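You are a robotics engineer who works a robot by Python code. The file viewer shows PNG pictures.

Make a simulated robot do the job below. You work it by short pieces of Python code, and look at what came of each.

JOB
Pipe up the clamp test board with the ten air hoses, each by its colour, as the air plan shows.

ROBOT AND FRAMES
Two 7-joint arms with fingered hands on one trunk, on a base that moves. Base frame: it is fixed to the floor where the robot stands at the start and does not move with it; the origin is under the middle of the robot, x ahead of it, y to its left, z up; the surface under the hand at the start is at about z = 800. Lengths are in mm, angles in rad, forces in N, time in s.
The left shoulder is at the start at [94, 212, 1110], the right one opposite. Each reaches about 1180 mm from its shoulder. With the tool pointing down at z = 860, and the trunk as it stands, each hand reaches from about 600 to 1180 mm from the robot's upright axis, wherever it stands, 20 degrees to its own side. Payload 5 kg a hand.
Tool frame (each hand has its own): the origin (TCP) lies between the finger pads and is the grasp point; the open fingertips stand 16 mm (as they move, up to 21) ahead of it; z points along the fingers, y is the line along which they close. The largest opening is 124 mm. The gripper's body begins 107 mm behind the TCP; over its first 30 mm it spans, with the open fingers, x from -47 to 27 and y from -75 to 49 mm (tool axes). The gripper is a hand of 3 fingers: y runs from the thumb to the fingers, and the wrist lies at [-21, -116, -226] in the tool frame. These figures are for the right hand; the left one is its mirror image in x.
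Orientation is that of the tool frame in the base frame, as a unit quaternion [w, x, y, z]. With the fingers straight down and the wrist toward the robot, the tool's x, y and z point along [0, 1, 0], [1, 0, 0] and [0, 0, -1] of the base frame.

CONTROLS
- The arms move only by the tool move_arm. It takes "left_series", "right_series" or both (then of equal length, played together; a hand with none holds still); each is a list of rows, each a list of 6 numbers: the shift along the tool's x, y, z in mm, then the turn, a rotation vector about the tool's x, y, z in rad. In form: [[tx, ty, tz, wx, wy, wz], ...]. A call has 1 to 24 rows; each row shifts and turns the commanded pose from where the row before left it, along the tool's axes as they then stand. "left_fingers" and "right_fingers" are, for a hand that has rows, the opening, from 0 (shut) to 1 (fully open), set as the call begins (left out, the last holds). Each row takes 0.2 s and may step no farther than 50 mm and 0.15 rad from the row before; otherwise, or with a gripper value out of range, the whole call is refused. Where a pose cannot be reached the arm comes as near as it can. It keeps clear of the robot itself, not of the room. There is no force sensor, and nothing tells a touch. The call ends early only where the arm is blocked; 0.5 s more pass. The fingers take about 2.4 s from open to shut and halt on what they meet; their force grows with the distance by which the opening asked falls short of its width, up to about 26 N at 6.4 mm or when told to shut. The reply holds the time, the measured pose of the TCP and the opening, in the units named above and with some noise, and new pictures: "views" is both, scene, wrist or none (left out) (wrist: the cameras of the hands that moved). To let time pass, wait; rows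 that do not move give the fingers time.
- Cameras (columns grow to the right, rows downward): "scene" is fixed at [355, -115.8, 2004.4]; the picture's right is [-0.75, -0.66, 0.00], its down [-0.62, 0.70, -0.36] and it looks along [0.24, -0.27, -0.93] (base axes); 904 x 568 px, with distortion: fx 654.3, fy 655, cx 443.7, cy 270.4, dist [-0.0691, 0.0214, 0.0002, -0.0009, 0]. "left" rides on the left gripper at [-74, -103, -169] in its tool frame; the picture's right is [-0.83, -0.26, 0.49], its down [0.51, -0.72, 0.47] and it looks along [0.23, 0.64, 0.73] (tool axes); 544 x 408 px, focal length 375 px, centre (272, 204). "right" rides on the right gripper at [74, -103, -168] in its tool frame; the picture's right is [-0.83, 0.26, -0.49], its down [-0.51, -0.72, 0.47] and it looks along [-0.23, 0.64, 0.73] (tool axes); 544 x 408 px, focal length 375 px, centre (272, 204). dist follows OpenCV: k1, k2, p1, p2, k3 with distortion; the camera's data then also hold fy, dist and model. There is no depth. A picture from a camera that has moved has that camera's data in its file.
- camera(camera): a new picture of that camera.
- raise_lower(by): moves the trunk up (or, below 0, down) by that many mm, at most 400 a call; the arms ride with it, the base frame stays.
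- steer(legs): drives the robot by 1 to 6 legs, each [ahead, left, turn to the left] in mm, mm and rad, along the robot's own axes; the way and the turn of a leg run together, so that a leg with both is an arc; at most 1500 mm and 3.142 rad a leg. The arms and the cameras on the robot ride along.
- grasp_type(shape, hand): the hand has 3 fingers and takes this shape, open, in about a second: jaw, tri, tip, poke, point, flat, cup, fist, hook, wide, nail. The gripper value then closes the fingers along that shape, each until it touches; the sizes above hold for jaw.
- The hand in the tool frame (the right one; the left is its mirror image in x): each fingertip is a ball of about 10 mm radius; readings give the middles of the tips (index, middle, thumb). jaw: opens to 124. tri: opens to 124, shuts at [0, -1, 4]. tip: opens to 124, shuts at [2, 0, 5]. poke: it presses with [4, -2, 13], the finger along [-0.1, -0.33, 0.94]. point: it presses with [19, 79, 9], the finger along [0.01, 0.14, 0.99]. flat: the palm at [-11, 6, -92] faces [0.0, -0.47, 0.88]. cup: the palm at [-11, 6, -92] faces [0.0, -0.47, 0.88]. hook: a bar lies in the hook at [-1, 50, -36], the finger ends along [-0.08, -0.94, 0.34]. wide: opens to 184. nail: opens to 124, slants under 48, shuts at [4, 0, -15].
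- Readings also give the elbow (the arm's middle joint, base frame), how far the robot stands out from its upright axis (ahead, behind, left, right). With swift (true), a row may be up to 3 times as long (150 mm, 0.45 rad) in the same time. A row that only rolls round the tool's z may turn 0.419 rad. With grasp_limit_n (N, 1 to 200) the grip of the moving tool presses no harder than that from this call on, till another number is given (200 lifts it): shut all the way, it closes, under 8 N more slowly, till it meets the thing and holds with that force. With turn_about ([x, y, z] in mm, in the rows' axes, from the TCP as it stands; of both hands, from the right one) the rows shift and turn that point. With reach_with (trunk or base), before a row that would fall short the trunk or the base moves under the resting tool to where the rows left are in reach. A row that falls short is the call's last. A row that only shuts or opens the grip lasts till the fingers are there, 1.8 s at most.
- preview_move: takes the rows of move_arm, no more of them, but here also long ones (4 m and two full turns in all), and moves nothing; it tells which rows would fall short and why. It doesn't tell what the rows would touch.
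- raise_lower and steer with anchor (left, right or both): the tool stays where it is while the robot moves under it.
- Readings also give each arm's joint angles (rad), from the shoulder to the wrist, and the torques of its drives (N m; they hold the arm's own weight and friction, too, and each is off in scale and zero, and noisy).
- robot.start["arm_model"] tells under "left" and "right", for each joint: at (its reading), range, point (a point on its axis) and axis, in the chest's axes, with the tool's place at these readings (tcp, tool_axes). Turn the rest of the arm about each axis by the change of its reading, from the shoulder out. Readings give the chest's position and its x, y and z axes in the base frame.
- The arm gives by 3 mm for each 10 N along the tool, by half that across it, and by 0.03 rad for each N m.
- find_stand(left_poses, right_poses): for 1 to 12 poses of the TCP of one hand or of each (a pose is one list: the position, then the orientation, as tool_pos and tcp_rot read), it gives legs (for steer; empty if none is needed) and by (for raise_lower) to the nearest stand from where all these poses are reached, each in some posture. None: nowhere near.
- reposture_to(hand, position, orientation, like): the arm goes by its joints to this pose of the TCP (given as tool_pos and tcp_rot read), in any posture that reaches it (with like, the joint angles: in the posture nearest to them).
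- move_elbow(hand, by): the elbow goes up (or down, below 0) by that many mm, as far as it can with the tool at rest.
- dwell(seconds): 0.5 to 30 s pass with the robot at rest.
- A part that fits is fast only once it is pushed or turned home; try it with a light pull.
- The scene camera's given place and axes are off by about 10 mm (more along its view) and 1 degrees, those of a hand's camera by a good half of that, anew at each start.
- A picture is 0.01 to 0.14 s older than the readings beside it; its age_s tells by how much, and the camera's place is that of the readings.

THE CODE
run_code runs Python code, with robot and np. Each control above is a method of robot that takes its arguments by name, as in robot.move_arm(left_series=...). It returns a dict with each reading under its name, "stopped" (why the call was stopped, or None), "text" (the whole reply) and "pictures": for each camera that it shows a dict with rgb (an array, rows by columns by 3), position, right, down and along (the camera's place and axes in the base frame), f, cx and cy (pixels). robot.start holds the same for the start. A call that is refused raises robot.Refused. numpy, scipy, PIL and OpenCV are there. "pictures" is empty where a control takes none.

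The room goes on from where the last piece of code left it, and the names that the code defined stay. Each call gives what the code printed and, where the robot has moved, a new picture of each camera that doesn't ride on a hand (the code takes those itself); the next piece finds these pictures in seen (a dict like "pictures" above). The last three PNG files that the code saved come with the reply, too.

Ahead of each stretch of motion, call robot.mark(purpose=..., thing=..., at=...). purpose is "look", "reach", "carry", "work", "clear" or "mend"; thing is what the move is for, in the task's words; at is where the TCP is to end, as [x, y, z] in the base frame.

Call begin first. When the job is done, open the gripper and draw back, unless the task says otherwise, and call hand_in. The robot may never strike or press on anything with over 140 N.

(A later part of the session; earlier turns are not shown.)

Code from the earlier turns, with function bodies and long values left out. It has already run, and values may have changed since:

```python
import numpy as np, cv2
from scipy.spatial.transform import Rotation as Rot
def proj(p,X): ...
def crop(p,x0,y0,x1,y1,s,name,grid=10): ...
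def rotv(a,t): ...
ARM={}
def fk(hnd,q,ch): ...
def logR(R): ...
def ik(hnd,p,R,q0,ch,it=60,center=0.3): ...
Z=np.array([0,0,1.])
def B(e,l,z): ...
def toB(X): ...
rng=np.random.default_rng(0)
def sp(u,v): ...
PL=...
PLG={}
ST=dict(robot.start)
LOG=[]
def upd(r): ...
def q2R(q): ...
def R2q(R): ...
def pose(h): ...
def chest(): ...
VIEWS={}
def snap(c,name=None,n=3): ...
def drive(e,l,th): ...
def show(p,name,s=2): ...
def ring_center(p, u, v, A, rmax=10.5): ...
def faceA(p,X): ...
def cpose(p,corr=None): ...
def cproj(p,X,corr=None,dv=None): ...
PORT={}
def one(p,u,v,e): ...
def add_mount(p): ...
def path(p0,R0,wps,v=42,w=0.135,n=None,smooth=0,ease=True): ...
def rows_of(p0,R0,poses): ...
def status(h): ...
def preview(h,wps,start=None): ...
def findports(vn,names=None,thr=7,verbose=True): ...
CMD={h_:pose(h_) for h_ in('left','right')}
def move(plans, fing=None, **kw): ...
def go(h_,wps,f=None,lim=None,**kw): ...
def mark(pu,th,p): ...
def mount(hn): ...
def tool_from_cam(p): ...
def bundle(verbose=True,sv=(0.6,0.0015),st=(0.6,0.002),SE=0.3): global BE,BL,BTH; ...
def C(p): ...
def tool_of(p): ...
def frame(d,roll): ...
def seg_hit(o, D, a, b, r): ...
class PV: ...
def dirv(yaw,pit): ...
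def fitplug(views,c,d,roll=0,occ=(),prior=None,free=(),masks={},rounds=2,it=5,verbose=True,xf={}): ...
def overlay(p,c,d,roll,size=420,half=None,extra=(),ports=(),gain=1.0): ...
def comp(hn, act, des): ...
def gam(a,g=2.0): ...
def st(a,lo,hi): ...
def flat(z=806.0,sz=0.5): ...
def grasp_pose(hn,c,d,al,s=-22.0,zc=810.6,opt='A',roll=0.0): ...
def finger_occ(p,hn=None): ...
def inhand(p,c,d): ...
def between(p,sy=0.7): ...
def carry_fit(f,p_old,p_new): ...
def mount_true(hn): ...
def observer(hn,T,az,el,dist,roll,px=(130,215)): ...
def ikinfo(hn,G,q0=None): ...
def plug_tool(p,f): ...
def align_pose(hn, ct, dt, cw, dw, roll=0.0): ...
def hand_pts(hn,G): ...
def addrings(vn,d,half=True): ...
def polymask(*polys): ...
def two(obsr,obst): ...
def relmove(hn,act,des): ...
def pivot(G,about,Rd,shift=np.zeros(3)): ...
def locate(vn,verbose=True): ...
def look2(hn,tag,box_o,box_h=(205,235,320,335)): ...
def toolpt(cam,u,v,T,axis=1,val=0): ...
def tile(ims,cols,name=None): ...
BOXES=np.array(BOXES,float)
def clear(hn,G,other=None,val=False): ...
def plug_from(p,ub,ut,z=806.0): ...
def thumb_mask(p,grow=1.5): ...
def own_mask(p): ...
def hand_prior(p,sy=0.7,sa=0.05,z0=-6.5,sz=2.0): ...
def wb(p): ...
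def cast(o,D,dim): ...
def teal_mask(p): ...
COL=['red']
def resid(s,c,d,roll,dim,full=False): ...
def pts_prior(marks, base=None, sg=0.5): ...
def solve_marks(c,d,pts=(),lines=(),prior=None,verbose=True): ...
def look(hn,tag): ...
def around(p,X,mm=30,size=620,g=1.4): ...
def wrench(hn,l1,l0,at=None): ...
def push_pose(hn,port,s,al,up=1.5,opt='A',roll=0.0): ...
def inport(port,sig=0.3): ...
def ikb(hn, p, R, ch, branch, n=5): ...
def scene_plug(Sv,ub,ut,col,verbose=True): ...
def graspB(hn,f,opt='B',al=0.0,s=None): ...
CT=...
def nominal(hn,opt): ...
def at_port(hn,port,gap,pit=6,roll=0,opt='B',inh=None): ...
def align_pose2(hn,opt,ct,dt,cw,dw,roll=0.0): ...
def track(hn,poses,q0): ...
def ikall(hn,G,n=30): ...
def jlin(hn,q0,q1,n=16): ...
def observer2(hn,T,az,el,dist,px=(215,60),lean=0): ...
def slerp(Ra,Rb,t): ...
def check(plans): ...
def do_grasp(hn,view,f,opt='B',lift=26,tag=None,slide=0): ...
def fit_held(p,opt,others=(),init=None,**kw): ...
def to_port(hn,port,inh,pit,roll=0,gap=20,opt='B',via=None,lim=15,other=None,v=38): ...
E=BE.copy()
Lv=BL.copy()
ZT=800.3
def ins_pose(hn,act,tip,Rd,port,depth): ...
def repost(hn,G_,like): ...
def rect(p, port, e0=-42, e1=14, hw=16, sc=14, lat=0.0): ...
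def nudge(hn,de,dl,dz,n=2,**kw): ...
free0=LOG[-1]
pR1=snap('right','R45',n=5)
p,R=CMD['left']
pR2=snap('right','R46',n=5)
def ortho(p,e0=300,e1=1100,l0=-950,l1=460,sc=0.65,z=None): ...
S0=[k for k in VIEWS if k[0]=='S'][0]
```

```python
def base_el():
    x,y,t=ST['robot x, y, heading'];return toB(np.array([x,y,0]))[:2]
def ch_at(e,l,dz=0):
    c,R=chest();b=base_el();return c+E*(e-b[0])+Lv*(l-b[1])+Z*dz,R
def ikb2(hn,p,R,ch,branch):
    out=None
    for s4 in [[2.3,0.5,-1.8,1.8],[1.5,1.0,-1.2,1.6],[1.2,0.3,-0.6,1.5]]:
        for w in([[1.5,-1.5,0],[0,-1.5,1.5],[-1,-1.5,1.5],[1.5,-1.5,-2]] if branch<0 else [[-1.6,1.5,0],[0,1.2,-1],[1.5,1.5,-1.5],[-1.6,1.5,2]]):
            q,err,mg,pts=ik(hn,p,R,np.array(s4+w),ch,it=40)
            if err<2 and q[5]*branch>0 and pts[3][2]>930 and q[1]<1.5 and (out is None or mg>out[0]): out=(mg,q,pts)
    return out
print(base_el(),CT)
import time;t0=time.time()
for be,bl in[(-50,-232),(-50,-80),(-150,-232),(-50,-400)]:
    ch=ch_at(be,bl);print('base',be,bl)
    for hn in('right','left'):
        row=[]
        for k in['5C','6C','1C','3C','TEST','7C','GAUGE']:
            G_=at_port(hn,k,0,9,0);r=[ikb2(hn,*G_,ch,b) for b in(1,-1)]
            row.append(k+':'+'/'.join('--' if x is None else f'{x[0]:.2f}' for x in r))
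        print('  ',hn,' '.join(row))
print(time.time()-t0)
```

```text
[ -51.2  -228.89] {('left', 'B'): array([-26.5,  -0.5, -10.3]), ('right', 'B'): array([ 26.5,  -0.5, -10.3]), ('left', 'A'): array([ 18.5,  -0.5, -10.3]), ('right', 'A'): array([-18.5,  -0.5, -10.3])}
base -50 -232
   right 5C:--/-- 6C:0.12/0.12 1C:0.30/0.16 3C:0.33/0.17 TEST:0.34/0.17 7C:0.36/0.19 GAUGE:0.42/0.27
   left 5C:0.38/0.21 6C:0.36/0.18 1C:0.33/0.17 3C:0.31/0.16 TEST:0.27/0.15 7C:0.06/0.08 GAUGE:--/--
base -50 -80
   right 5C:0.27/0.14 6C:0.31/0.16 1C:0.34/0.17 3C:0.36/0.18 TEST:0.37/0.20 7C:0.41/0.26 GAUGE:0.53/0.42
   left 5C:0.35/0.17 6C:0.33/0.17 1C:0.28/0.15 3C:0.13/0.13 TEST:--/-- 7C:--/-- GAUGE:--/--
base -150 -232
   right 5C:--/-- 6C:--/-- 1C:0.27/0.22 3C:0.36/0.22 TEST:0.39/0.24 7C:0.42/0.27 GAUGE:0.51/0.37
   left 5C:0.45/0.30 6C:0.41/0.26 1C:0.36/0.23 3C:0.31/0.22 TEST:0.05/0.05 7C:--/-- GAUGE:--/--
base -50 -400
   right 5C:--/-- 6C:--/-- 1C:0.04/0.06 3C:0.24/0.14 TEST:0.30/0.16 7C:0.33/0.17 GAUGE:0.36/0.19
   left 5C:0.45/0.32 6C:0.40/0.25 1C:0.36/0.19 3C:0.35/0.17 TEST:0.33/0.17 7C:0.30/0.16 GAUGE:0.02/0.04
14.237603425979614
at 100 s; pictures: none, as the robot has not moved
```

```python
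SEATED=['AIR','IN']
BOX0=BOXES.copy()
def plug_clear(hn,G_,skip=None):
    X,r=hand_pts(hn,G_);b=toB(X);best=(999,None,None)
    for k in SEATED:
        if k==skip: continue
        c=toB(PORT[k]);de=np.maximum(np.maximum(c[0]-29-b[:,0],b[:,0]-c[0]),0);rad=np.maximum(np.hypot(b[:,1]-c[1],b[:,2]-c[2])-6.7,0);D=np.hypot(de,rad)-r
        if D.min()<best[0]: best=(round(D.min(),1),k,int(D.argmin()))
    return best
for roll in(0,-8,-12,-16,-20):
    G_=at_port('right','1C',0,9,roll);print(roll,clear('right',G_),plug_clear('right',G_),'cam',toB(G_[0]+G_[1]@mount_true('right')[0]).round())
for k in['7C','8C','GAUGE','6C']:
    print(k,[(roll,round(clear('right',at_port('right',k,0,9,roll),val=True))) for roll in range(-24,25,4)])
for k in['5C','6C']:
    print('left',k,[(roll,round(clear('left',at_port('left',k,0,9,roll),val=True))) for roll in range(-24,25,4)])
def hands_clear(Gl,Gr):
    X,r=hand_pts('left',Gl);Y,s=hand_pts('right',Gr);return (np.linalg.norm(X[:,None]-Y[None],axis=2)-r[:,None]-s[None]).min()
Gw=[at_port('right','1C',g_,9,-12) for g_ in(0,25,50,70)]
qo=np.array([1.3,1.17,-1.26,1.87,0.09,0.59,-0.44])
for px in[(130,215),(70,215),(60,300),(60,120)]:
  for dist in(350,400):
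    for roll in(0,28,50):
        G_=observer('left',PORT['1C'],-63,4,dist,roll,px);X,r=hand_pts('left',G_);q,err,mg,pts=ik('left',*G_,qo,chest())
        print(px,dist,roll,'hands',round(min(hands_clear(G_,g) for g in Gw)),'board',round(clear('left',G_,val=True)),'table',round((X[:,2]-r).min()-ZT),'TCP',toB(G_[0]).round(),f'err {err:.0f} mg {mg:.2f}',q.round(1),'elb',toB(pts[3]).round())
```

```text
0 board 1.3(#19,box9) table 66(#10) (np.float64(-6.2), 'IN', 11) cam [ 807.  -83. 1045.]
-8 board 8.2(#19,box0) table 64(#0) (np.float64(-0.5), 'IN', 11) cam [ 805. -107. 1057.]
-12 board 8.1(#2,box1) table 63(#0) (np.float64(2.3), 'IN', 11) cam [ 805. -119. 1062.]
-16 board 7.4(#2,box1) table 62(#0) (np.float64(5.0), 'IN', 11) cam [ 804. -132. 1066.]
-20 board 6.7(#2,box1) table 61(#0) (np.float64(7.8), 'IN', 11) cam [ 803. -145. 1069.]
7C [(-24, -1), (-20, 7), (-16, 7), (-12, 8), (-8, 8), (-4, 7), (0, 6), (4, 5), (8, 3), (12, 0), (16, -10), (20, -17), (24, -17)]
8C [(-24, -1), (-20, 7), (-16, -1), (-12, -15), (-8, -17), (-4, -17), (0, -7), (4, 5), (8, 3), (12, 2), (16, 0), (20, -1), (24, -3)]
GAUGE [(-24, 10), (-20, 10), (-16, 7), (-12, -7), (-8, -17), (-4, -17), (0, -15), (4, -3), (8, 3), (12, 2), (16, -11), (20, -17), (24, -17)]
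6C [(-24, -1), (-20, 10), (-16, -2), (-12, -15), (-8, -17), (-4, -17), (0, -6), (4, 5), (8, 3), (12, 2), (16, -2), (20, -11), (24, -17)]
left 5C [(-24, 1), (-20, 7), (-16, -3), (-12, -17), (-8, -17), (-4, -17), (0, -5), (4, 5), (8, 3), (12, 2), (16, 0), (20, -1), (24, -3)]
left 6C [(-24, 1), (-20, 7), (-16, 7), (-12, 8), (-8, 8), (-4, 7), (0, 6), (4, 5), (8, 3), (12, 1), (16, -10), (20, -17), (24, -17)]
(130, 215) 350 0 hands 46 board 22 table 78 TCP [761. -26. 962.] err 0 mg 0.98 [ 1.3  1.  -1.2  1.5  0.   0.7  0.2] elb [ 246.  371. 1090.]
(130, 215) 350 28 hands 40 board 54 table 79 TCP [725. -46. 975.] err 0 mg 0.84 [ 1.3  1.1 -1.1  1.7 -0.1  0.7 -0.3] elb [ 223.  384. 1091.]
(130, 215) 350 50 hands 43 board 81 table 81 TCP [695. -61. 970.] err 0 mg 0.75 [ 1.2  1.1 -1.1  1.8 -0.2  0.6 -0.6] elb [ 206.  390. 1086.]
(130, 215) 400 0 hands 74 board 44 table 81 TCP [739.  18. 966.] err 0 mg 0.95 [ 1.3  1.1 -1.2  1.6  0.   0.8  0.2] elb [ 217.  392. 1103.]
(130, 215) 400 28 hands 70 board 75 table 83 TCP [703.  -1. 978.] err 0 mg 0.82 [ 1.3  1.1 -1.1  1.7 -0.   0.7 -0.3] elb [ 192.  405. 1108.]
(130, 215) 400 50 hands 77 board 103 table 84 TCP [673. -16. 974.] err 0 mg 0.73 [ 1.2  1.2 -1.1  1.8 -0.1  0.7 -0.6] elb [ 174.  411. 1106.]
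(70, 215) 350 0 hands 38 board 26 table 76 TCP [757. -17. 988.] err 0 mg 0.98 [ 1.3  1.  -1.1  1.5  0.2  0.8  0. ] elb [ 236.  372. 1081.]
(70, 215) 350 28 hands 32 board 66 table 77 TCP [710. -42. 998.] err 0 mg 0.85 [ 1.2  1.1 -1.1  1.7  0.   0.8 -0.4] elb [ 215.  385. 1084.]
(70, 215) 350 50 hands 40 board 99 table 80 TCP [673. -60. 987.] err 0 mg 0.77 [ 1.2  1.1 -1.1  1.7 -0.1  0.8 -0.7] elb [ 199.  391. 1082.]
(70, 215) 400 0 hands 68 board 48 table 79 TCP [734.  27. 992.] err 0 mg 0.96 [ 1.3  1.1 -1.1  1.6  0.2  0.9  0. ] elb [ 208.  393. 1097.]
(70, 215) 400 28 hands 62 board 87 table 81 TCP [ 687.    3. 1001.] err 0 mg 0.83 [ 1.2  1.1 -1.1  1.7  0.   0.9 -0.4] elb [ 185.  406. 1102.]
(70, 215) 400 50 hands 74 board 121 table 83 TCP [650. -15. 991.] err 0 mg 0.75 [ 1.1  1.2 -1.1  1.8 -0.1  0.8 -0.7] elb [ 168.  412. 1102.]
(60, 300) 350 0 hands 29 board 57 table 76 TCP [716. -41. 993.] err 0 mg 0.99 [ 1.3  1.  -1.1  1.5  0.   1.   0.1] elb [ 244.  369. 1082.]
(60, 300) 350 28 hands 37 board 94 table 79 TCP [671. -63. 980.] err 0 mg 0.85 [ 1.3  1.1 -1.2  1.7 -0.2  0.9 -0.3] elb [ 223.  384. 1091.]
(60, 300) 350 50 hands 62 board 122 table 82 TCP [643. -76. 954.] err 0 mg 0.77 [ 1.3  1.1 -1.2  1.7 -0.3  0.9 -0.6] elb [ 208.  391. 1092.]
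(60, 300) 400 0 hands 58 board 78 table 80 TCP [694.   3. 996.] err 0 mg 0.96 [ 1.3  1.1 -1.1  1.5  0.1  1.1  0. ] elb [ 215.  390. 1097.]
(60, 300) 400 28 hands 70 board 117 table 83 TCP [649. -19. 983.] err 0 mg 0.83 [ 1.3  1.1 -1.1  1.7 -0.1  1.  -0.3] elb [ 193.  405. 1109.]
(60, 300) 400 50 hands 101 board 145 table 86 TCP [620. -31. 958.] err 0 mg 0.75 [ 1.2  1.2 -1.1  1.8 -0.3  0.9 -0.6] elb [ 177.  412. 1112.]
(60, 120) 350 0 hands 63 board -4 table 76 TCP [794.  20. 981.] err 0 mg 0.95 [ 1.3  1.  -1.1  1.6  0.4  0.6 -0.1] elb [ 226.  376. 1077.]
(60, 120) 350 28 hands 33 board 38 table 76 TCP [ 746.   -7. 1015.] err 0 mg 0.84 [ 1.2  1.1 -1.   1.7  0.3  0.7 -0.5] elb [ 203.  385. 1071.]
(60, 120) 350 50 hands 29 board 78 table 77 TCP [ 701.  -30. 1021.] err 0 mg 0.77 [ 1.1  1.1 -1.   1.7  0.1  0.7 -0.8] elb [ 187.  389. 1065.]
(60, 120) 400 0 hands 93 board 22 table 79 TCP [771.  64. 985.] err 0 mg 0.94 [ 1.2  1.1 -1.1  1.6  0.4  0.7 -0.1] elb [ 197.  397. 1093.]
(60, 120) 400 28 hands 65 board 62 table 79 TCP [ 723.   37. 1019.] err 0 mg 0.82 [ 1.1  1.1 -1.   1.7  0.3  0.7 -0.5] elb [ 174.  406. 1092.]
(60, 120) 400 50 hands 61 board 100 table 80 TCP [ 678.   14. 1025.] err 0 mg 0.76 [ 1.1  1.2 -1.   1.8  0.2  0.8 -0.8] elb [ 157.  410. 1088.]
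at 100 s; pictures: none, as the robot has not moved
```

```python
print(PL); print({k:[toB(f[0]).round() for f in v] if isinstance(v,list) else v for k,v in PLG.items()} if isinstance(PLG,dict) else PLG)
def obs_pose(hn,port,dist=365,az=63,el=4,roll=45,px=(70,260)):
    s=-1 if hn=='left' else 1
    return observer(hn,PORT[port],s*az,el,dist,-s*roll,px)
GO=obs_pose('left','1C');print(toB(GO[0]).round(),clear('left',GO),[round(hands_clear(GO,at_port('right','1C',g_,9,-14))) for g_ in(0,25,50,70,120)],ikinfo('left',GO,qo))
```

```text
{'red1': ((434.5, 345), (432.3, 330)), 'red2': ((455.3, 342.5), (453, 326.5)), 'yel1': ((312.2, 384), (312, 368)), 'yel2': ((338, 390), (339, 373)), 'kA1': ((267, 399), (251.5, 393.5)), 'kA2': ((256, 419), (240.5, 413)), 'b1a': ((536, 372), (525.5, 384.5)), 'b1b': ((551.5, 387), (540, 400)), 'b2a': ((596, 368), (603.5, 384)), 'b2b': ((616.5, 361), (624.5, 377)), 'kB1': ((634.5, 322), (650.5, 323)), 'kB2': ((637, 342), (653.5, 342.5)), 'kC1': ((655.5, 270), (671.5, 270)), 'kC2': ((659.5, 289), (675.5, 288.5)), 'b3a': ((589.5, 238), (577.5, 247.5)), 'b3b': ((603.5, 252), (591.5, 261.5))}
{'red1': (array([ 572.76, -336.83,  807.  ]), np.float64(-0.7016795660272711)), 'red2': (array([ 546.59, -366.31,  807.  ]), np.float64(-0.7154210784559781)), 'yel1': (array([ 692.72, -132.13,  807.  ]), np.float64(-0.7678188642338013)), 'yel2': (array([ 649.21, -155.91,  807.  ]), np.float64(-0.8524719389238006)), 'kA1': (array([735.25, -57.15, 807.  ]), np.float64(0.3997897781048599)), 'kA2': (array([723.79, -18.63, 807.  ]), np.float64(0.37809016033083664)), 'b1a': (array([ 397.07, -422.73,  807.  ]), np.float64(1.5707848906981594)), 'b1b': (array([ 357.99, -419.72,  807.  ]), np.float64(1.5379868462661292)), 'b2a': (array([ 317.23, -502.52,  807.  ]), np.float64(2.6613395078583038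)), 'b2b': (array([ 296.06, -538.65,  807.  ]), np.float64(2.6778360041041798)), 'kB1': (array([ 314.84, -623.17,  807.  ]), np.float64(-2.4870879984084002)), 'kB2': (array([ 288.2 , -594.13,  807.  ]), np.float64(-2.4547983135468563)), 'kC1': (array([ 345.47, -738.27,  807.  ]), np.float64(-2.4191053308060053)), 'kC2': (array([ 316.7 , -710.63,  807.  ]), np.float64(-2.3881191934057027)), 'b3a': (array([ 485.46, -706.48,  807.  ]), np.float64(1.3989308538864116)), 'b3b': (array([ 446.16, -700.64,  807.  ]), np.float64(1.3912767338256165))}
[658. -53. 975.] board 110.2(#11,box8) table 82(#19) [92, 80, 70, 63, 55] err 0.0 mg 0.78 q [ 1.23  1.11 -1.12  1.74 -0.2   0.85 -0.55] elbow [ 198.  397. 1094.] wrist [573. 186. 987.]
at 100 s; pictures: none, as the robot has not moved
```

```python
FP={}
def fit_scene(name,col,Sv):
    FP[name]=scene_plug(Sv,*PL[name],col);return FP[name]
fit_scene('b3a','blue',VIEWS['S0']);fit_scene('b3b','blue',VIEWS['S0'])
def pre_pose(hn,f,up=38,back=25,opt='B'):
    G_=graspB(hn,f,opt);return G_[0]+Z*up-dirv(np.arctan2(f[1][1],f[1][0]),0)*back,G_[1]
GP=pre_pose('right',FP['b3a']);print(toB(GP[0]).round(),clear('right',GP))
pr=path(*CMD['right'],[(GP[0]+Z*50-E*15,slerp(CMD['right'][1],GP[1],0.85)),GP],v=36,smooth=2)
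p,R=CMD['left'];zt=R[:,2]
pl=[(p,R)]*2+path(p,R,[(p-zt*28,R),(p-zt*45-E*50+Z*20,R),(B(640,-90,990),rotv(Lv,np.radians(-8))@R)],v=26,smooth=1)
ok=check({'left':pl,'right':pr});print(track('right',pr,ST['right_joint angles']))
```

```text
fit c [ 697.1 -513.1  806.4] yaw/pitch/roll [98.8 -0.1 -0.4]  sd [0.3 0.3 0.1 0.9 0.6 2.5] rms 0.6
fit c [ 657.6 -519.9  806.4] yaw/pitch/roll [99.1 -0.1 -0.8]  sd [0.3 0.3 0.1 0.9 0.6 2.5] rms 0.59
[ 705. -564.  831.] board 15.3(#2,box12) table 36(#0)
left: n 11 board 10@0 table 70@0 | right: n 18 board 15@17 table 36@17 | hands 117@0 | every row is in reach | every row is in reach
(array([ 1.03,  0.94, -0.67,  1.79,  0.79, -1.1 ,  0.47]), np.float64(0.45109296980915436), np.float64(0.011475846765990262))
at 100 s; pictures: scene
```

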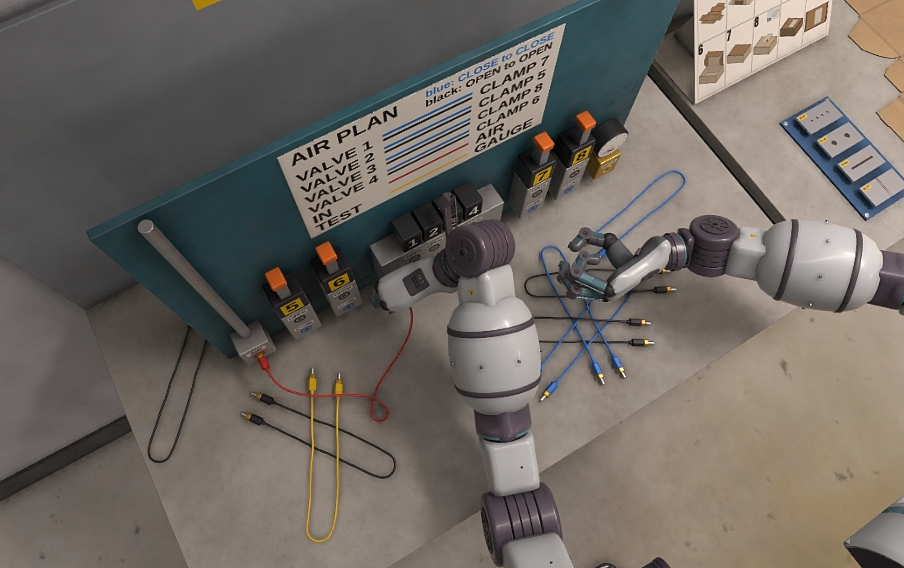

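```python
GH=(GP[0]+Z*75-E*30,GP[1]);GI=at_port('right','1C',49,9,-14)
carry=path(GP[0],GP[1],[(GP[0]+Z*70-E*30,GP[1]),(GI[0]-E*40+Z*20,GI[1]),GI,at_port('right','1C',0,9,-14)],v=30)
for br in(1,-1):
    r=ikb2('right',*GH,chest(),br)
    if r is None: print(br,None);continue
    print(br,round(r[0],2),r[1].round(2),'elb',toB(r[2][3]).round(),jlin('right',np.array(ST['right_joint angles']),r[1]))
    q,w,em=track('right',[GP]+carry,r[1]);print('   end',q.round(2),round(w,2),round(em,1),toB(fk('right',q,chest())[2][3]).round())
print([ (l['time'],l['left_joint angles'],toB(l['left_elbow']).round().tolist()) for l in LOG[::4]])
```

```text
1 0.58 [ 1.66  1.19 -1.4   1.93 -2.18  0.94 -2.39] elb [ 217. -872. 1188.] dev 75 minclear 45 minz 878
   end [ 2.01  0.17 -1.91  1.32 -1.79  1.56 -0.35] 0.43 0.0 [ 495. -487. 1241.]
-1 0.58 [ 0.94  0.9  -0.41  1.93  0.8  -1.32  0.41] elb [ 193. -805.  998.] dev 117 minclear -5 minz 878
   end [ 1.82  0.2  -1.6   1.32  1.09 -1.75  2.72] 0.09 0.0 [ 484. -502. 1160.]
[(2.7, [2.381, 0.483, -1.047, 2.066, 1.344, -2.011, 1.428], [466.0, 180.0, 1214.0]), (17.1, [1.908, 1.023, -1.51, 2.075, 1.538, -0.524, -1.243], [309.0, 372.0, 1034.0]), (24.5, [1.929, 0.892, -1.463, 1.85, 1.922, -0.871, -1.534], [364.0, 333.0, 1030.0]), (29.5, [1.943, 0.89, -1.485, 1.873, 1.855, -0.806, -1.398], [365.0, 335.0, 1037.0]), (34.1, [1.979, 0.892, -1.494, 1.887, 1.85, -0.824, -1.37], [366.0, 333.0, 1048.0]), (41.6, [2.142, 0.81, -1.573, 1.758, 1.606, -0.792, -0.733], [398.0, 305.0, 1095.0]), (48.1, [2.056, 0.646, -1.585, 1.642, 2.044, -1.159, -1.129], [440.0, 243.0, 1061.0]), (55.7, [2.115, 0.99, -1.511, 1.332, 2.122, -1.276, -1.274], [336.0, 362.0, 1094.0]), (61.7, [2.044, 1.183, -1.473, 1.646, 2.004, -0.874, -1.477], [254.0, 416.0, 1084.0]), (67.5, [1.349, 1.047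, -0.649, 1.66, 1.698, -1.21, -1.349], [236.0, 391.0, 1121.0]), (76.8, [1.087, 0.447, -0.78, 1.799, 0.169, -1.67, 1.117], [302.0, 169.0, 918.0]), (83.2, [1.059, -0.29, -0.169, 1.415, -0.887, -2.011, 1.581], [310.0, -157.0, 901.0]), (95.2, [1.037, -0.209, -0.267, 1.492, -0.775, -2.012, 1.602], [305.0, -128.0, 887.0]), (99.0, [1.084, -0.164, -0.307, 1.424, -0.686, -2.012, 1.667], [325.0, -105.0, 900.0])]
at 100 s; pictures: none, as the robot has not moved
```

```python
mark('clear','red hose plug in IN',pl[-1][0])
move({'left':pl},{'left':0.16})
q1=ik('left',*GO,qo,chest())[0];print(jlin('left',np.array(ST['left_joint angles']),q1))
for t in np.linspace(0,1,7):
    pp,RR,pts,_=fk('left',np.array(ST['left_joint angles'])*(1-t)+q1*t,chest());print(toB(pp).round(),toB(pts[3]).round(),toB(pts[5]).round(),round(hands_clear((pp,RR),CMD['right'])))
```

```text
left t 104.2 B [637.3 -89.7 989.7] open 20.3 tips [-5.8, 20.1, -13.0] [-2.5, -20.7, -15.6] q [0.89, -0.34, -0.187, 2.007, -1.091, -2.014, 1.239] elb [ 240. -184.  867.]
   err [-2.7  0.3 -0.3] [ 3. -2.  1.]
dev 255 minclear -2 minz 882
[638. -90. 990.] [ 241. -183.  865.] [ 537. -204. 1194.] 210
[ 750.  -80. 1073.] [273. -76. 855.] [ 552. -204. 1175.] 194
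[ 816. -124. 1129.] [294.  34. 868.] [ 569. -184. 1138.] 144
[ 835. -179. 1126.] [299. 142. 902.] [ 586. -138. 1091.] 150
[ 810. -196. 1072.] [285. 242. 954.] [ 598.  -59. 1044.] 175
[ 749. -153. 1007.] [ 251.  328. 1020.] [ 597.   51. 1007.] 183
[658. -53. 975.] [ 198.  396. 1094.] [573. 186. 987.] 279
at 104 s; pictures: scene
```

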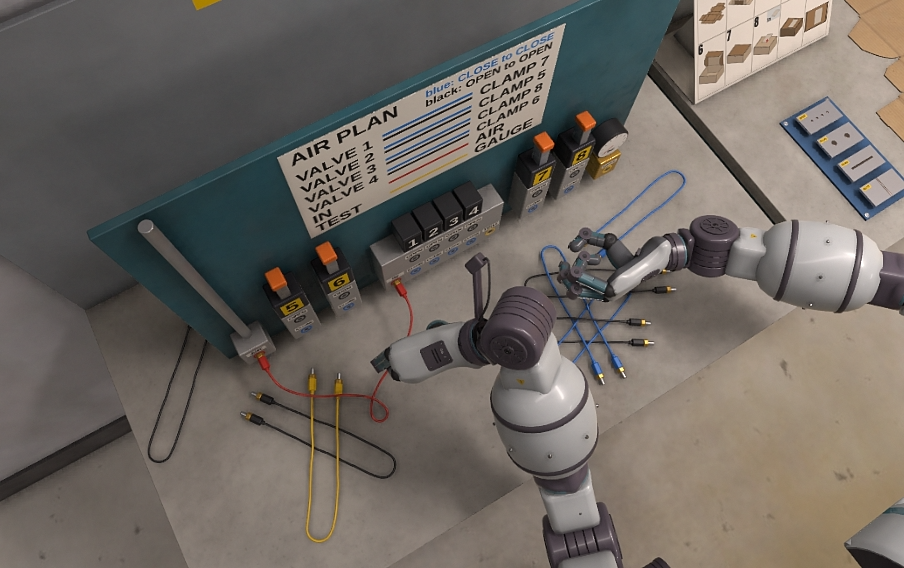

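```python
def trace(hn,poses,q0=None,step=3,center=0.3):
    q=np.array(ST[hn+'_joint angles'] if q0 is None else q0,float);ch=chest()
    for i,(p,R) in enumerate(poses):
        q,err,mg,pts=ik(hn,p,R,q,ch,it=25,center=center)
        if i%step==0 or i==len(poses)-1: print('  ',i,q.round(2),f'err {err:.1f} mg {mg:.2f} elb',toB(pts[3]).round(),'wr',toB(pts[5]).round())
    return q
p,R=CMD['left'];print(np.degrees(np.linalg.norm(logR(GO[1]@R.T))))
pl=path(p,R,[((p+GO[0])/2-E*30+Lv*40+Z*10,slerp(R,GO[1],0.5)),GO],v=40,smooth=3)
check({'left':pl});trace('left',pl,step=2);print();trace('left',pl,step=2,center=0.0)
print(robot.preview_move(left_series=rows_of(p,R,pl))['text'])
```

```text
147.66685288410255
left: n 21 board 96@10 table 81@20 | hands 219@0 | left hand would fall short: row 2, 3, 4, 5, 6, 7, 8, 9, 10, 11, 12, 13, 14, 15, 16, 17, 18, 19, 20 (row 2: joint 2, 6 at its end (1 is at the shoulder); short by 5.0 mm and 0.122 rad; another posture of the arm reaches t
   0 [ 0.91 -0.4  -0.1   2.   -1.11 -2.01  1.22] err 1.0 mg 0.00 elb [ 245. -207.  879.] wr [ 546. -187. 1204.]
   2 [ 1.01 -0.4   0.09  1.99 -1.1  -2.01  1.2 ] err 111.4 mg 0.00 elb [ 282. -201.  901.] wr [ 571. -108. 1224.]
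   4 [ 1.14 -0.4   0.32  1.98 -1.15 -2.01  1.15] err 232.7 mg 0.00 elb [ 328. -193.  936.] wr [ 581.  -14. 1253.]
   6 [ 1.33 -0.4   0.62  2.   -1.27 -2.01  1.08] err 353.3 mg 0.00 elb [ 382. -184.  993.] wr [ 563.   98. 1283.]
   8 [ 1.85 -0.4   1.41  2.08 -1.49 -1.94  1.  ] err 422.2 mg 0.00 elb [ 466. -171. 1187.] wr [ 460.  267. 1252.]
   10 [ 2.58 -0.4   2.45  1.87 -1.87 -1.39  1.18] err 12.7 mg 0.00 elb [ 412. -182. 1473.] wr [ 607.  110. 1204.]
   12 [ 2.48 -0.37  2.38  1.82 -1.75 -1.63  1.22] err 0.1 mg 0.03 elb [ 436. -168. 1434.] wr [ 612.  141. 1169.]
   14 [ 2.44 -0.27  2.43  1.78 -1.69 -1.75  1.29] err 0.1 mg 0.13 elb [ 455. -122. 1420.] wr [ 609.  169. 1124.]
   16 [ 2.4  -0.17  2.51  1.75 -1.61 -1.86  1.37] err 0.1 mg 0.05 elb [ 469.  -78. 1405.] wr [ 600.  186. 1075.]
   18 [ 2.34 -0.11  2.57  1.74 -1.5  -1.98  1.45] err 2.3 mg 0.00 elb [ 479.  -51. 1379.] wr [ 585.  192. 1024.]
   20 [ 2.31 -0.08  2.57  1.74 -1.41 -2.01  1.52] err 61.2 mg 0.00 elb [ 484.  -34. 1362.] wr [ 571.  209. 1002.]

   0 [ 0.91 -0.4  -0.1   2.   -1.11 -2.01  1.22] err 1.0 mg 0.00 elb [ 245. -207.  879.] wr [ 546. -187. 1204.]
   2 [ 1.01 -0.4   0.09  1.99 -1.1  -2.01  1.2 ] err 111.4 mg 0.00 elb [ 282. -201.  901.] wr [ 571. -108. 1224.]
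   4 [ 1.14 -0.4   0.32  1.98 -1.15 -2.01  1.15] err 232.6 mg 0.00 elb [ 328. -193.  936.] wr [ 581.  -14. 1253.]
   6 [ 1.33 -0.4   0.62  2.   -1.27 -2.01  1.08] err 352.4 mg 0.00 elb [ 382. -185.  993.] wr [ 563.   97. 1283.]
   8 [ 1.59 -0.4   1.04  2.03 -1.41 -2.01  1.03] err 414.5 mg 0.00 elb [ 437. -175. 1086.] wr [ 511.  216. 1282.]
   10 [ 2.15 -0.4   1.84  1.93 -1.55 -1.87  1.08] err 249.2 mg 0.00 elb [ 469. -172. 1304.] wr [ 529.  254. 1197.]
   12 [ 2.49 -0.37  2.39  1.82 -1.76 -1.62  1.22] err 0.0 mg 0.04 elb [ 436. -165. 1437.] wr [ 612.  141. 1169.]
   14 [ 2.45 -0.25  2.46  1.78 -1.71 -1.73  1.3 ] err 0.0 mg 0.10 elb [ 454. -113. 1428.] wr [ 609.  169. 1124.]
   16 [ 2.42 -0.15  2.54  1.75 -1.64 -1.82  1.37] err 0.0 mg 0.02 elb [ 467.  -66. 1414.] wr [ 600.  186. 1075.]
   18 [ 2.34 -0.12  2.57  1.74 -1.49 -1.98  1.46] err 0.1 mg 0.00 elb [ 480.  -53. 1378.] wr [ 585.  191. 1023.]
   20 [ 2.31 -0.08  2.57  1.74 -1.41 -2.01  1.52] err 61.2 mg 0.00 elb [ 484.  -34. 1362.] wr [ 571.  209. 1002.]
left hand would fall short: row 2, 3, 4, 5, 6, 7, 8, 9, 10, 11, 12, 13, 14, 15, 16, 17, 18, 19, 20 (row 2: joint 2, 6 at its end (1 is at the shoulder); short by 5.0 mm and 0.122 rad; another posture of the arm reaches the last pose; with reach_with the robot looks for a place from which the rows are in reach)
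left fingertips at the last pose, as now bent (base frame): [[586.0, -252.0, 965.0], [582.0, -202.0, 981.0], [619.0, -231.0, 976.0]]
at 104 s; pictures: scene
```

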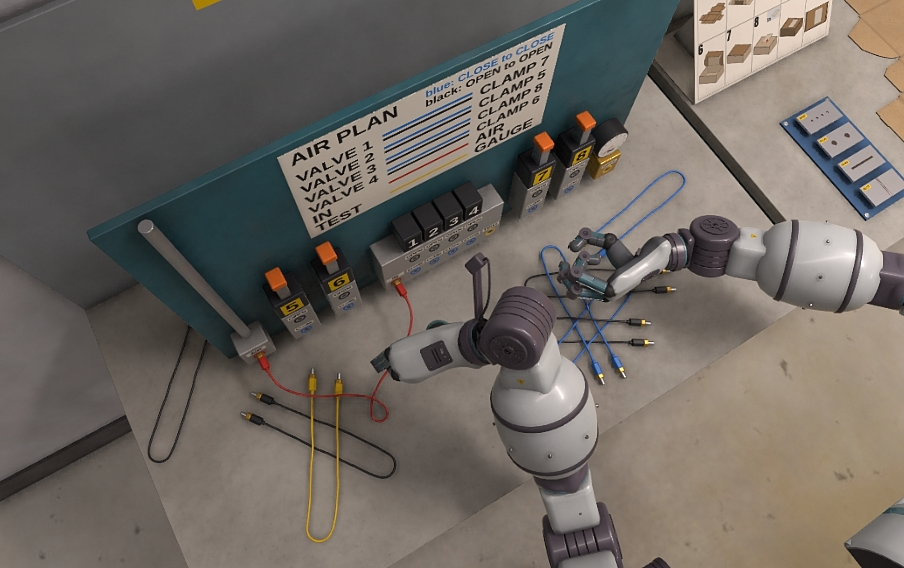

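```python
def jpath(hn,q0,q1,n=14):
    ch=chest();P_=[fk(hn,q0+(q1-q0)*t,ch) for t in np.linspace(0,1,n)];a,b=P_[0][0],P_[-1][0];u=(b-a)/max(1e-6,np.linalg.norm(b-a))
    dev=max(np.linalg.norm((p[0]-a)-u*np.clip((p[0]-a)@u,0,np.linalg.norm(b-a))) for p in P_)
    cl=min(clear(hn,(p[0],p[1]),val=True) for p in P_);zz=min((lambda X,r:(X[:,2]-r).min())(*hand_pts(hn,p[:2])) for p in P_)-ZT
    ot=CMD['right' if hn=='left' else 'left'];hc=min(hands_clear(*(((p[0],p[1]),ot) if hn=='left' else (ot,(p[0],p[1])))) for p in P_)
    sink=min(a[2],b[2])-min(p[0][2] for p in P_);ln=sum(np.linalg.norm(P_[i+1][0]-P_[i][0]) for i in range(n-1))
    return dict(dev=dev,board=cl,table=zz,hands=hc,sink=sink,len=ln)
q0=np.array(ST['left_joint angles']);res=[]
for i in range(500):
    qq=q1+rng.uniform(-1,1,7)*[.35,.4,.4,.5,.8,.6,.8]+[0,0,0,.2,0,-.2,0]
    if qq[5]<0.25 or qq[3]>2.35: continue
    d=jpath('left',q0,qq,9);pp,RR,pts,_=fk('left',qq,chest())
    if d['dev']<175 and d['board']>60 and d['table']>90 and d['hands']>60 and d['sink']<30:
        res.append((d['len']+np.linalg.norm(pp-GO[0])+200*np.linalg.norm(logR(RR@GO[1].T)),qq,d,pp))
res.sort(key=lambda t:t[0])
for r in res[:5]: print(round(r[0]),r[1].round(2),{k:round(v) for k,v in r[2].items()},toB(r[3]).round())
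```

```text
at 104 s; pictures: none, as the robot has not moved
```

```python
from scipy.optimize import minimize
def bez(q0,qm,q1,t): return (1-t)**2*q0+2*t*(1-t)*qm+t*t*q1
def jcurve(hn,q0,q1,want=70,n=15):
    ch=chest();lo,hi=ARM[hn]['rng'].T;ts=np.linspace(0,1,n)
    def cost(qm):
        P_=[fk(hn,bez(q0,qm,q1,t),ch) for t in ts];c=0
        for p in P_[1:-1]:
            X,r=hand_pts(hn,p[:2]);c+=max(0,want-clear(hn,p[:2],val=True))**2*.1+max(0,80-((X[:,2]-r).min()-ZT))**2*.1
        c+=sum(np.linalg.norm(P_[i+1][0]-P_[i][0])**2 for i in range(n-1))*n/3000+((qm-(q0+q1)/2)**2).sum()*25
        return c
    s=minimize(cost,(q0+q1)/2,method='L-BFGS-B',bounds=list(zip(lo+.15,hi-.15)),options=dict(maxiter=25,eps=1e-3));return s.x
def jrows(hn,q0,qm,q1,G1,v=44,w=0.14):
    ch=chest();P_=[fk(hn,bez(q0,qm,q1,t),ch)[:2] for t in np.linspace(0,1,60)];G0=CMD[hn]
    d0,d1=G0[0]-P_[0][0],G1[0]-P_[-1][0];r0,r1=logR(G0[1]@P_[0][1].T),logR(G1[1]@P_[-1][1].T)
    W=[(p+d0*(1-t)+d1*t,Rot.from_rotvec(r0*(1-t)+r1*t).as_matrix()@R) for (p,R),t in zip(P_,np.linspace(0,1,60))]
    return path(*G0,W[1:],v=v,w=w)
qm=jcurve('left',q0,q1);print(qm.round(2));pl=jrows('left',q0,qm,q1,GO);print(len(pl),[toB(p[0]).round().tolist() for p in pl[::3]])
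check({'left':pl});trace('left',pl,step=3,center=0.0)
```

```text
[ 0.87  0.72 -0.82  2.36 -0.3  -1.03  0.1 ]
29 [[647.0, -84.0, 997.0], [679.0, -67.0, 1030.0], [704.0, -70.0, 1058.0], [722.0, -87.0, 1076.0], [734.0, -114.0, 1082.0], [740.0, -143.0, 1072.0], [737.0, -168.0, 1048.0], [725.0, -176.0, 1013.0], [702.0, -150.0, 980.0], [665.0, -69.0, 973.0]]
left: n 29 board 63@8 table 76@26 | hands 143@21 | every row is in reach
   0 [ 0.89 -0.31 -0.2   2.01 -1.06 -1.97  1.2 ] err 0.0 mg 0.03 elb [ 243. -170.  862.] wr [ 535. -200. 1194.]
   3 [ 0.89 -0.16 -0.29  2.06 -0.95 -1.79  1.  ] err 0.0 mg 0.22 elb [ 247. -103.  844.] wr [ 518. -190. 1184.]
   6 [ 0.89 -0.01 -0.38  2.1  -0.84 -1.6   0.82] err 0.0 mg 0.40 elb [249. -33. 837.] wr [ 503. -181. 1168.]
   9 [ 0.9   0.16 -0.48  2.12 -0.72 -1.41  0.65] err 0.0 mg 0.39 elb [251.  41. 841.] wr [ 493. -171. 1146.]
   12 [ 0.92  0.32 -0.59  2.13 -0.61 -1.2   0.49] err 0.0 mg 0.38 elb [253. 116. 860.] wr [ 487. -156. 1120.]
   15 [ 0.97  0.5  -0.72  2.13 -0.52 -0.96  0.35] err 0.0 mg 0.39 elb [254. 190. 894.] wr [ 486. -134. 1089.]
   18 [ 1.03  0.66 -0.85  2.1  -0.47 -0.67  0.22] err 0.0 mg 0.42 elb [253. 256. 941.] wr [ 493.  -98. 1057.]
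   21 [ 1.1   0.81 -0.97  2.04 -0.49 -0.31  0.12] err 0.0 mg 0.48 elb [244. 310. 989.] wr [ 508.  -44. 1023.]
   24 [ 1.02  0.9  -0.88  1.93 -0.62  0.21  0.03] err 0.0 mg 0.58 elb [ 208.  341. 1000.] wr [535.  41. 995.]
   27 [ 0.91  0.96 -0.67  1.76 -0.56  0.84 -0.24] err 0.0 mg 0.75 elb [ 172.  362. 1007.] wr [569. 166. 986.]
   28 [ 0.91  0.97 -0.65  1.73 -0.54  0.93 -0.28] err 0.0 mg 0.78 elb [ 169.  366. 1012.] wr [573. 186. 987.]
at 104 s; pictures: scene
```

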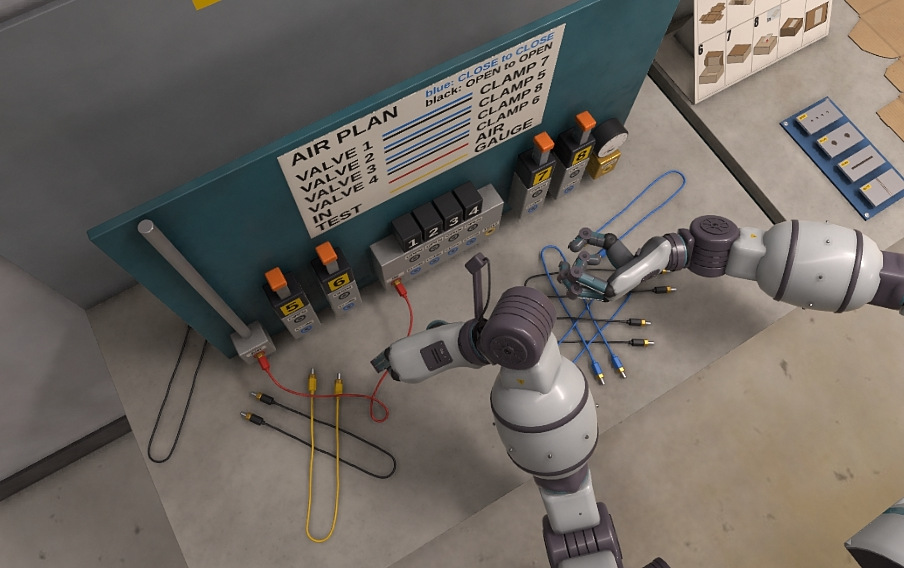

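```python
q0r=np.array(ST['right_joint angles']);rr=ikb2('right',*GH,chest(),1);q1r=rr[1]
qmr=(q0r+q1r)/2+np.array([0,0,0,0,0,0.35,0])
pr=jrows('right',q0r,qmr,q1r,GH);pr=pr+path(*GH,[GP],v=22)
print(len(pr),[toB(p[0]).round().tolist() for p in pr[::3]]);check({'left':pl,'right':pr});trace('right',pr,step=4,center=0.0);trace('right',pr,step=40)
```

```text
36 [[653.0, -397.0, 976.0], [630.0, -383.0, 985.0], [606.0, -373.0, 984.0], [583.0, -371.0, 973.0], [567.0, -378.0, 954.0], [559.0, -394.0, 931.0], [562.0, -419.0, 908.0], [578.0, -453.0, 890.0], [605.0, -492.0, 883.0], [642.0, -533.0, 889.0], [675.0, -564.0, 906.0], [695.0, -564.0, 857.0]]
left: n 29 board 63@8 table 76@26 | right: n 36 board 15@35 table 36@35 | hands 164@11 | every row is in reach | every row is in reach
   0 [ 1.31  1.18 -1.27  1.87  0.05  0.6  -0.48] err 0.0 mg 0.64 elb [ 189. -869. 1123.] wr [ 533. -621.  996.]
   4 [ 1.35  1.18 -1.29  1.88 -0.24  0.72 -0.72] err 0.0 mg 0.64 elb [ 194. -869. 1131.] wr [ 539. -618. 1013.]
   8 [ 1.4   1.18 -1.31  1.89 -0.53  0.82 -0.97] err 0.0 mg 0.63 elb [ 198. -870. 1139.] wr [ 545. -615. 1031.]
   12 [ 1.45  1.18 -1.33  1.89 -0.83  0.9  -1.23] err 0.0 mg 0.62 elb [ 203. -870. 1148.] wr [ 550. -613. 1049.]
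   16 [ 1.5   1.18 -1.35  1.9  -1.13  0.95 -1.49] err 0.0 mg 0.61 elb [ 207. -870. 1157.] wr [ 554. -611. 1068.]
   20 [ 1.55  1.19 -1.37  1.91 -1.44  0.98 -1.76] err 0.0 mg 0.60 elb [ 210. -871. 1167.] wr [ 558. -608. 1087.]
   24 [ 1.6   1.19 -1.39  1.92 -1.75  0.98 -2.03] err 0.0 mg 0.59 elb [ 214. -871. 1177.] wr [ 561. -606. 1106.]
   28 [ 1.66  1.19 -1.42  1.93 -2.07  0.95 -2.3 ] err 0.0 mg 0.59 elb [ 216. -872. 1187.] wr [ 564. -603. 1125.]
   32 [ 1.64  1.16 -1.44  1.88 -2.21  0.9  -2.39] err 0.0 mg 0.62 elb [ 228. -865. 1179.] wr [ 576. -603. 1102.]
   35 [ 1.6   1.11 -1.46  1.79 -2.25  0.83 -2.38] err 0.0 mg 0.61 elb [ 244. -853. 1160.] wr [ 594. -603. 1057.]
   0 [ 1.27  1.17 -1.21  1.87  0.01  0.6  -0.44] err 0.0 mg 0.64 elb [ 186. -868. 1116.] wr [ 533. -621.  996.]
   35 [ 1.72  1.11 -1.61  1.79 -2.24  0.79 -2.33] err 0.0 mg 0.62 elb [ 251. -853. 1182.] wr [ 594. -603. 1057.]
at 104 s; pictures: scene
```

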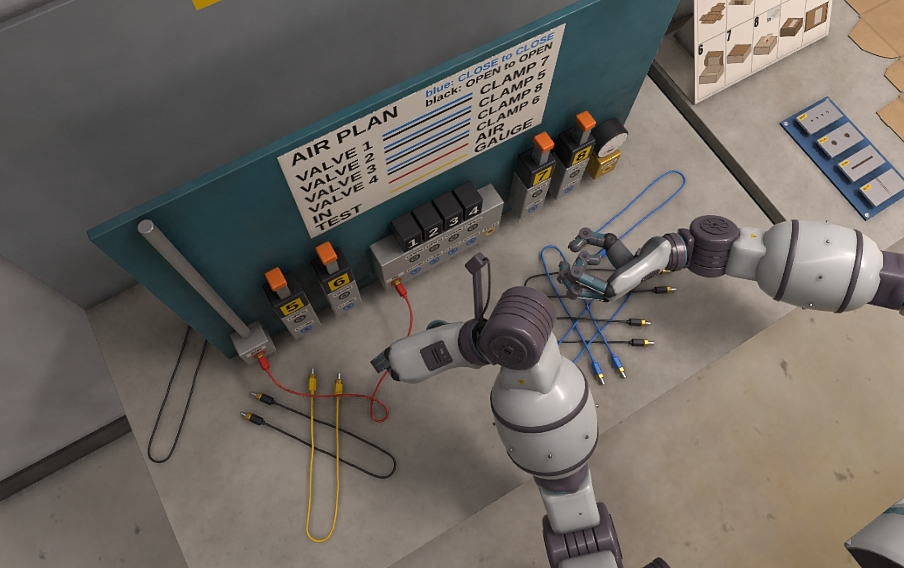

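```python
mark('reach','blue hose plug',GP[0]-Z*38)
move({'left':pl,'right':pr},{'right':0.18})
COL[0]='blue'
pR=snap('right','R47',n=5);add_mount(pR)
fa=fitplug([pR],*FP['b3a'],prior=flat(ZT+6.1,0.2),masks={'right':own_mask(pR)},rounds=3)
pL=snap('left','L47',n=5);findports('L47');locate('L47')
tile([gam(crop(pR,0,0,544,408,2,None,20),1.2),overlay(pR,*fa,size=800,half=45),gam(crop(pL,0,0,544,408,2,None,20),1.2)],2)
```

```text
left t 109.8 B [ 710.7 -163.2  990.8] open 20.3 tips [-5.8, 20.1, -13.0] [-2.5, -20.7, -15.6] q [1.084, 0.887, -0.965, 1.979, -0.744, 0.005, 0.248] elb [ 225.  334. 1008.]
   err [-0.6  0.4  0.9] [3. 3. 5.]
right t 109.8 B [ 595.4 -478.9  882.9] open 22.2 tips [5.8, 21.3, -14.6] [3.0, -22.0, -17.0] q [1.592, 1.189, -1.389, 1.916, -1.677, 0.979, -1.96] elb [ 213. -872. 1172.]
   err [ 0.3  0.  -0.9] [-1.  1. -1.]
left t 112.7 B [657.6 -55.1 976.3] open 20.3 tips [-5.8, 20.1, -13.0] [-2.5, -20.7, -15.6] q [0.848, 0.929, -0.557, 1.742, -0.63, 0.951, -0.206] elb [163. 357. 993.]
   err [-0.7 -1.6  1. ] [-1.  7.  4.]
right t 112.7 B [ 704.6 -563.5  831.9] open 22.2 tips [5.8, 21.3, -14.6] [3.0, -22.0, -17.0] q [1.592, 1.11, -1.454, 1.792, -2.253, 0.831, -2.384] elb [ 243. -854. 1160.]
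   err [-0.9  0.4  0.7] [-1. -2.  1.]
fit c [ 697.7 -512.2  806.5] yaw/pitch/roll [98.8 -2.4 -8.7]  sd [0.1 0.1 0.2 0.3 0.4 1.1] rms 0.68
L47 IN(x) [ 5.2 -2.9] e14.8 c9; TEST [-0.1 -0.8] e3.9 c29; 7C [-0.1 -0.4] e4.4 c13; 7O [ 0.2 -0.8] e3.0 c11; 8C(x) [-0.9 -0.4] e4.7 c6; 8O(x) [ 0.4 -0.4] e2.5 c7; GAUGE(x) [1.7 0.1] e8.2 c3; 1C(x) [ 9.7 -1.5] e13.9 c2; 1O [ 0.2 -1. ] e4.1 c48; 2C(x) [ 0.1 -0.8] e23.7 c35; 2O [ 0.3 -1. ] e5.5 c53; 3C [ 0.3 -0.9] e5.2 c45; 3O [ 0.2 -0.8] e3.1 c40; 4C [ 0.3 -0.9] e5.4 c31; 4O [ 0.2 -0.9] e4.0 c25
L47 ['TEST', '7C', '7O', '1O', '2O', '3C', '3O', '4C', '4O'] dv [ 0.1  0.1  0.6 -0.4 -0.4  0.8] res 0.32
at 113 s; pictures: scene, i050.png
```

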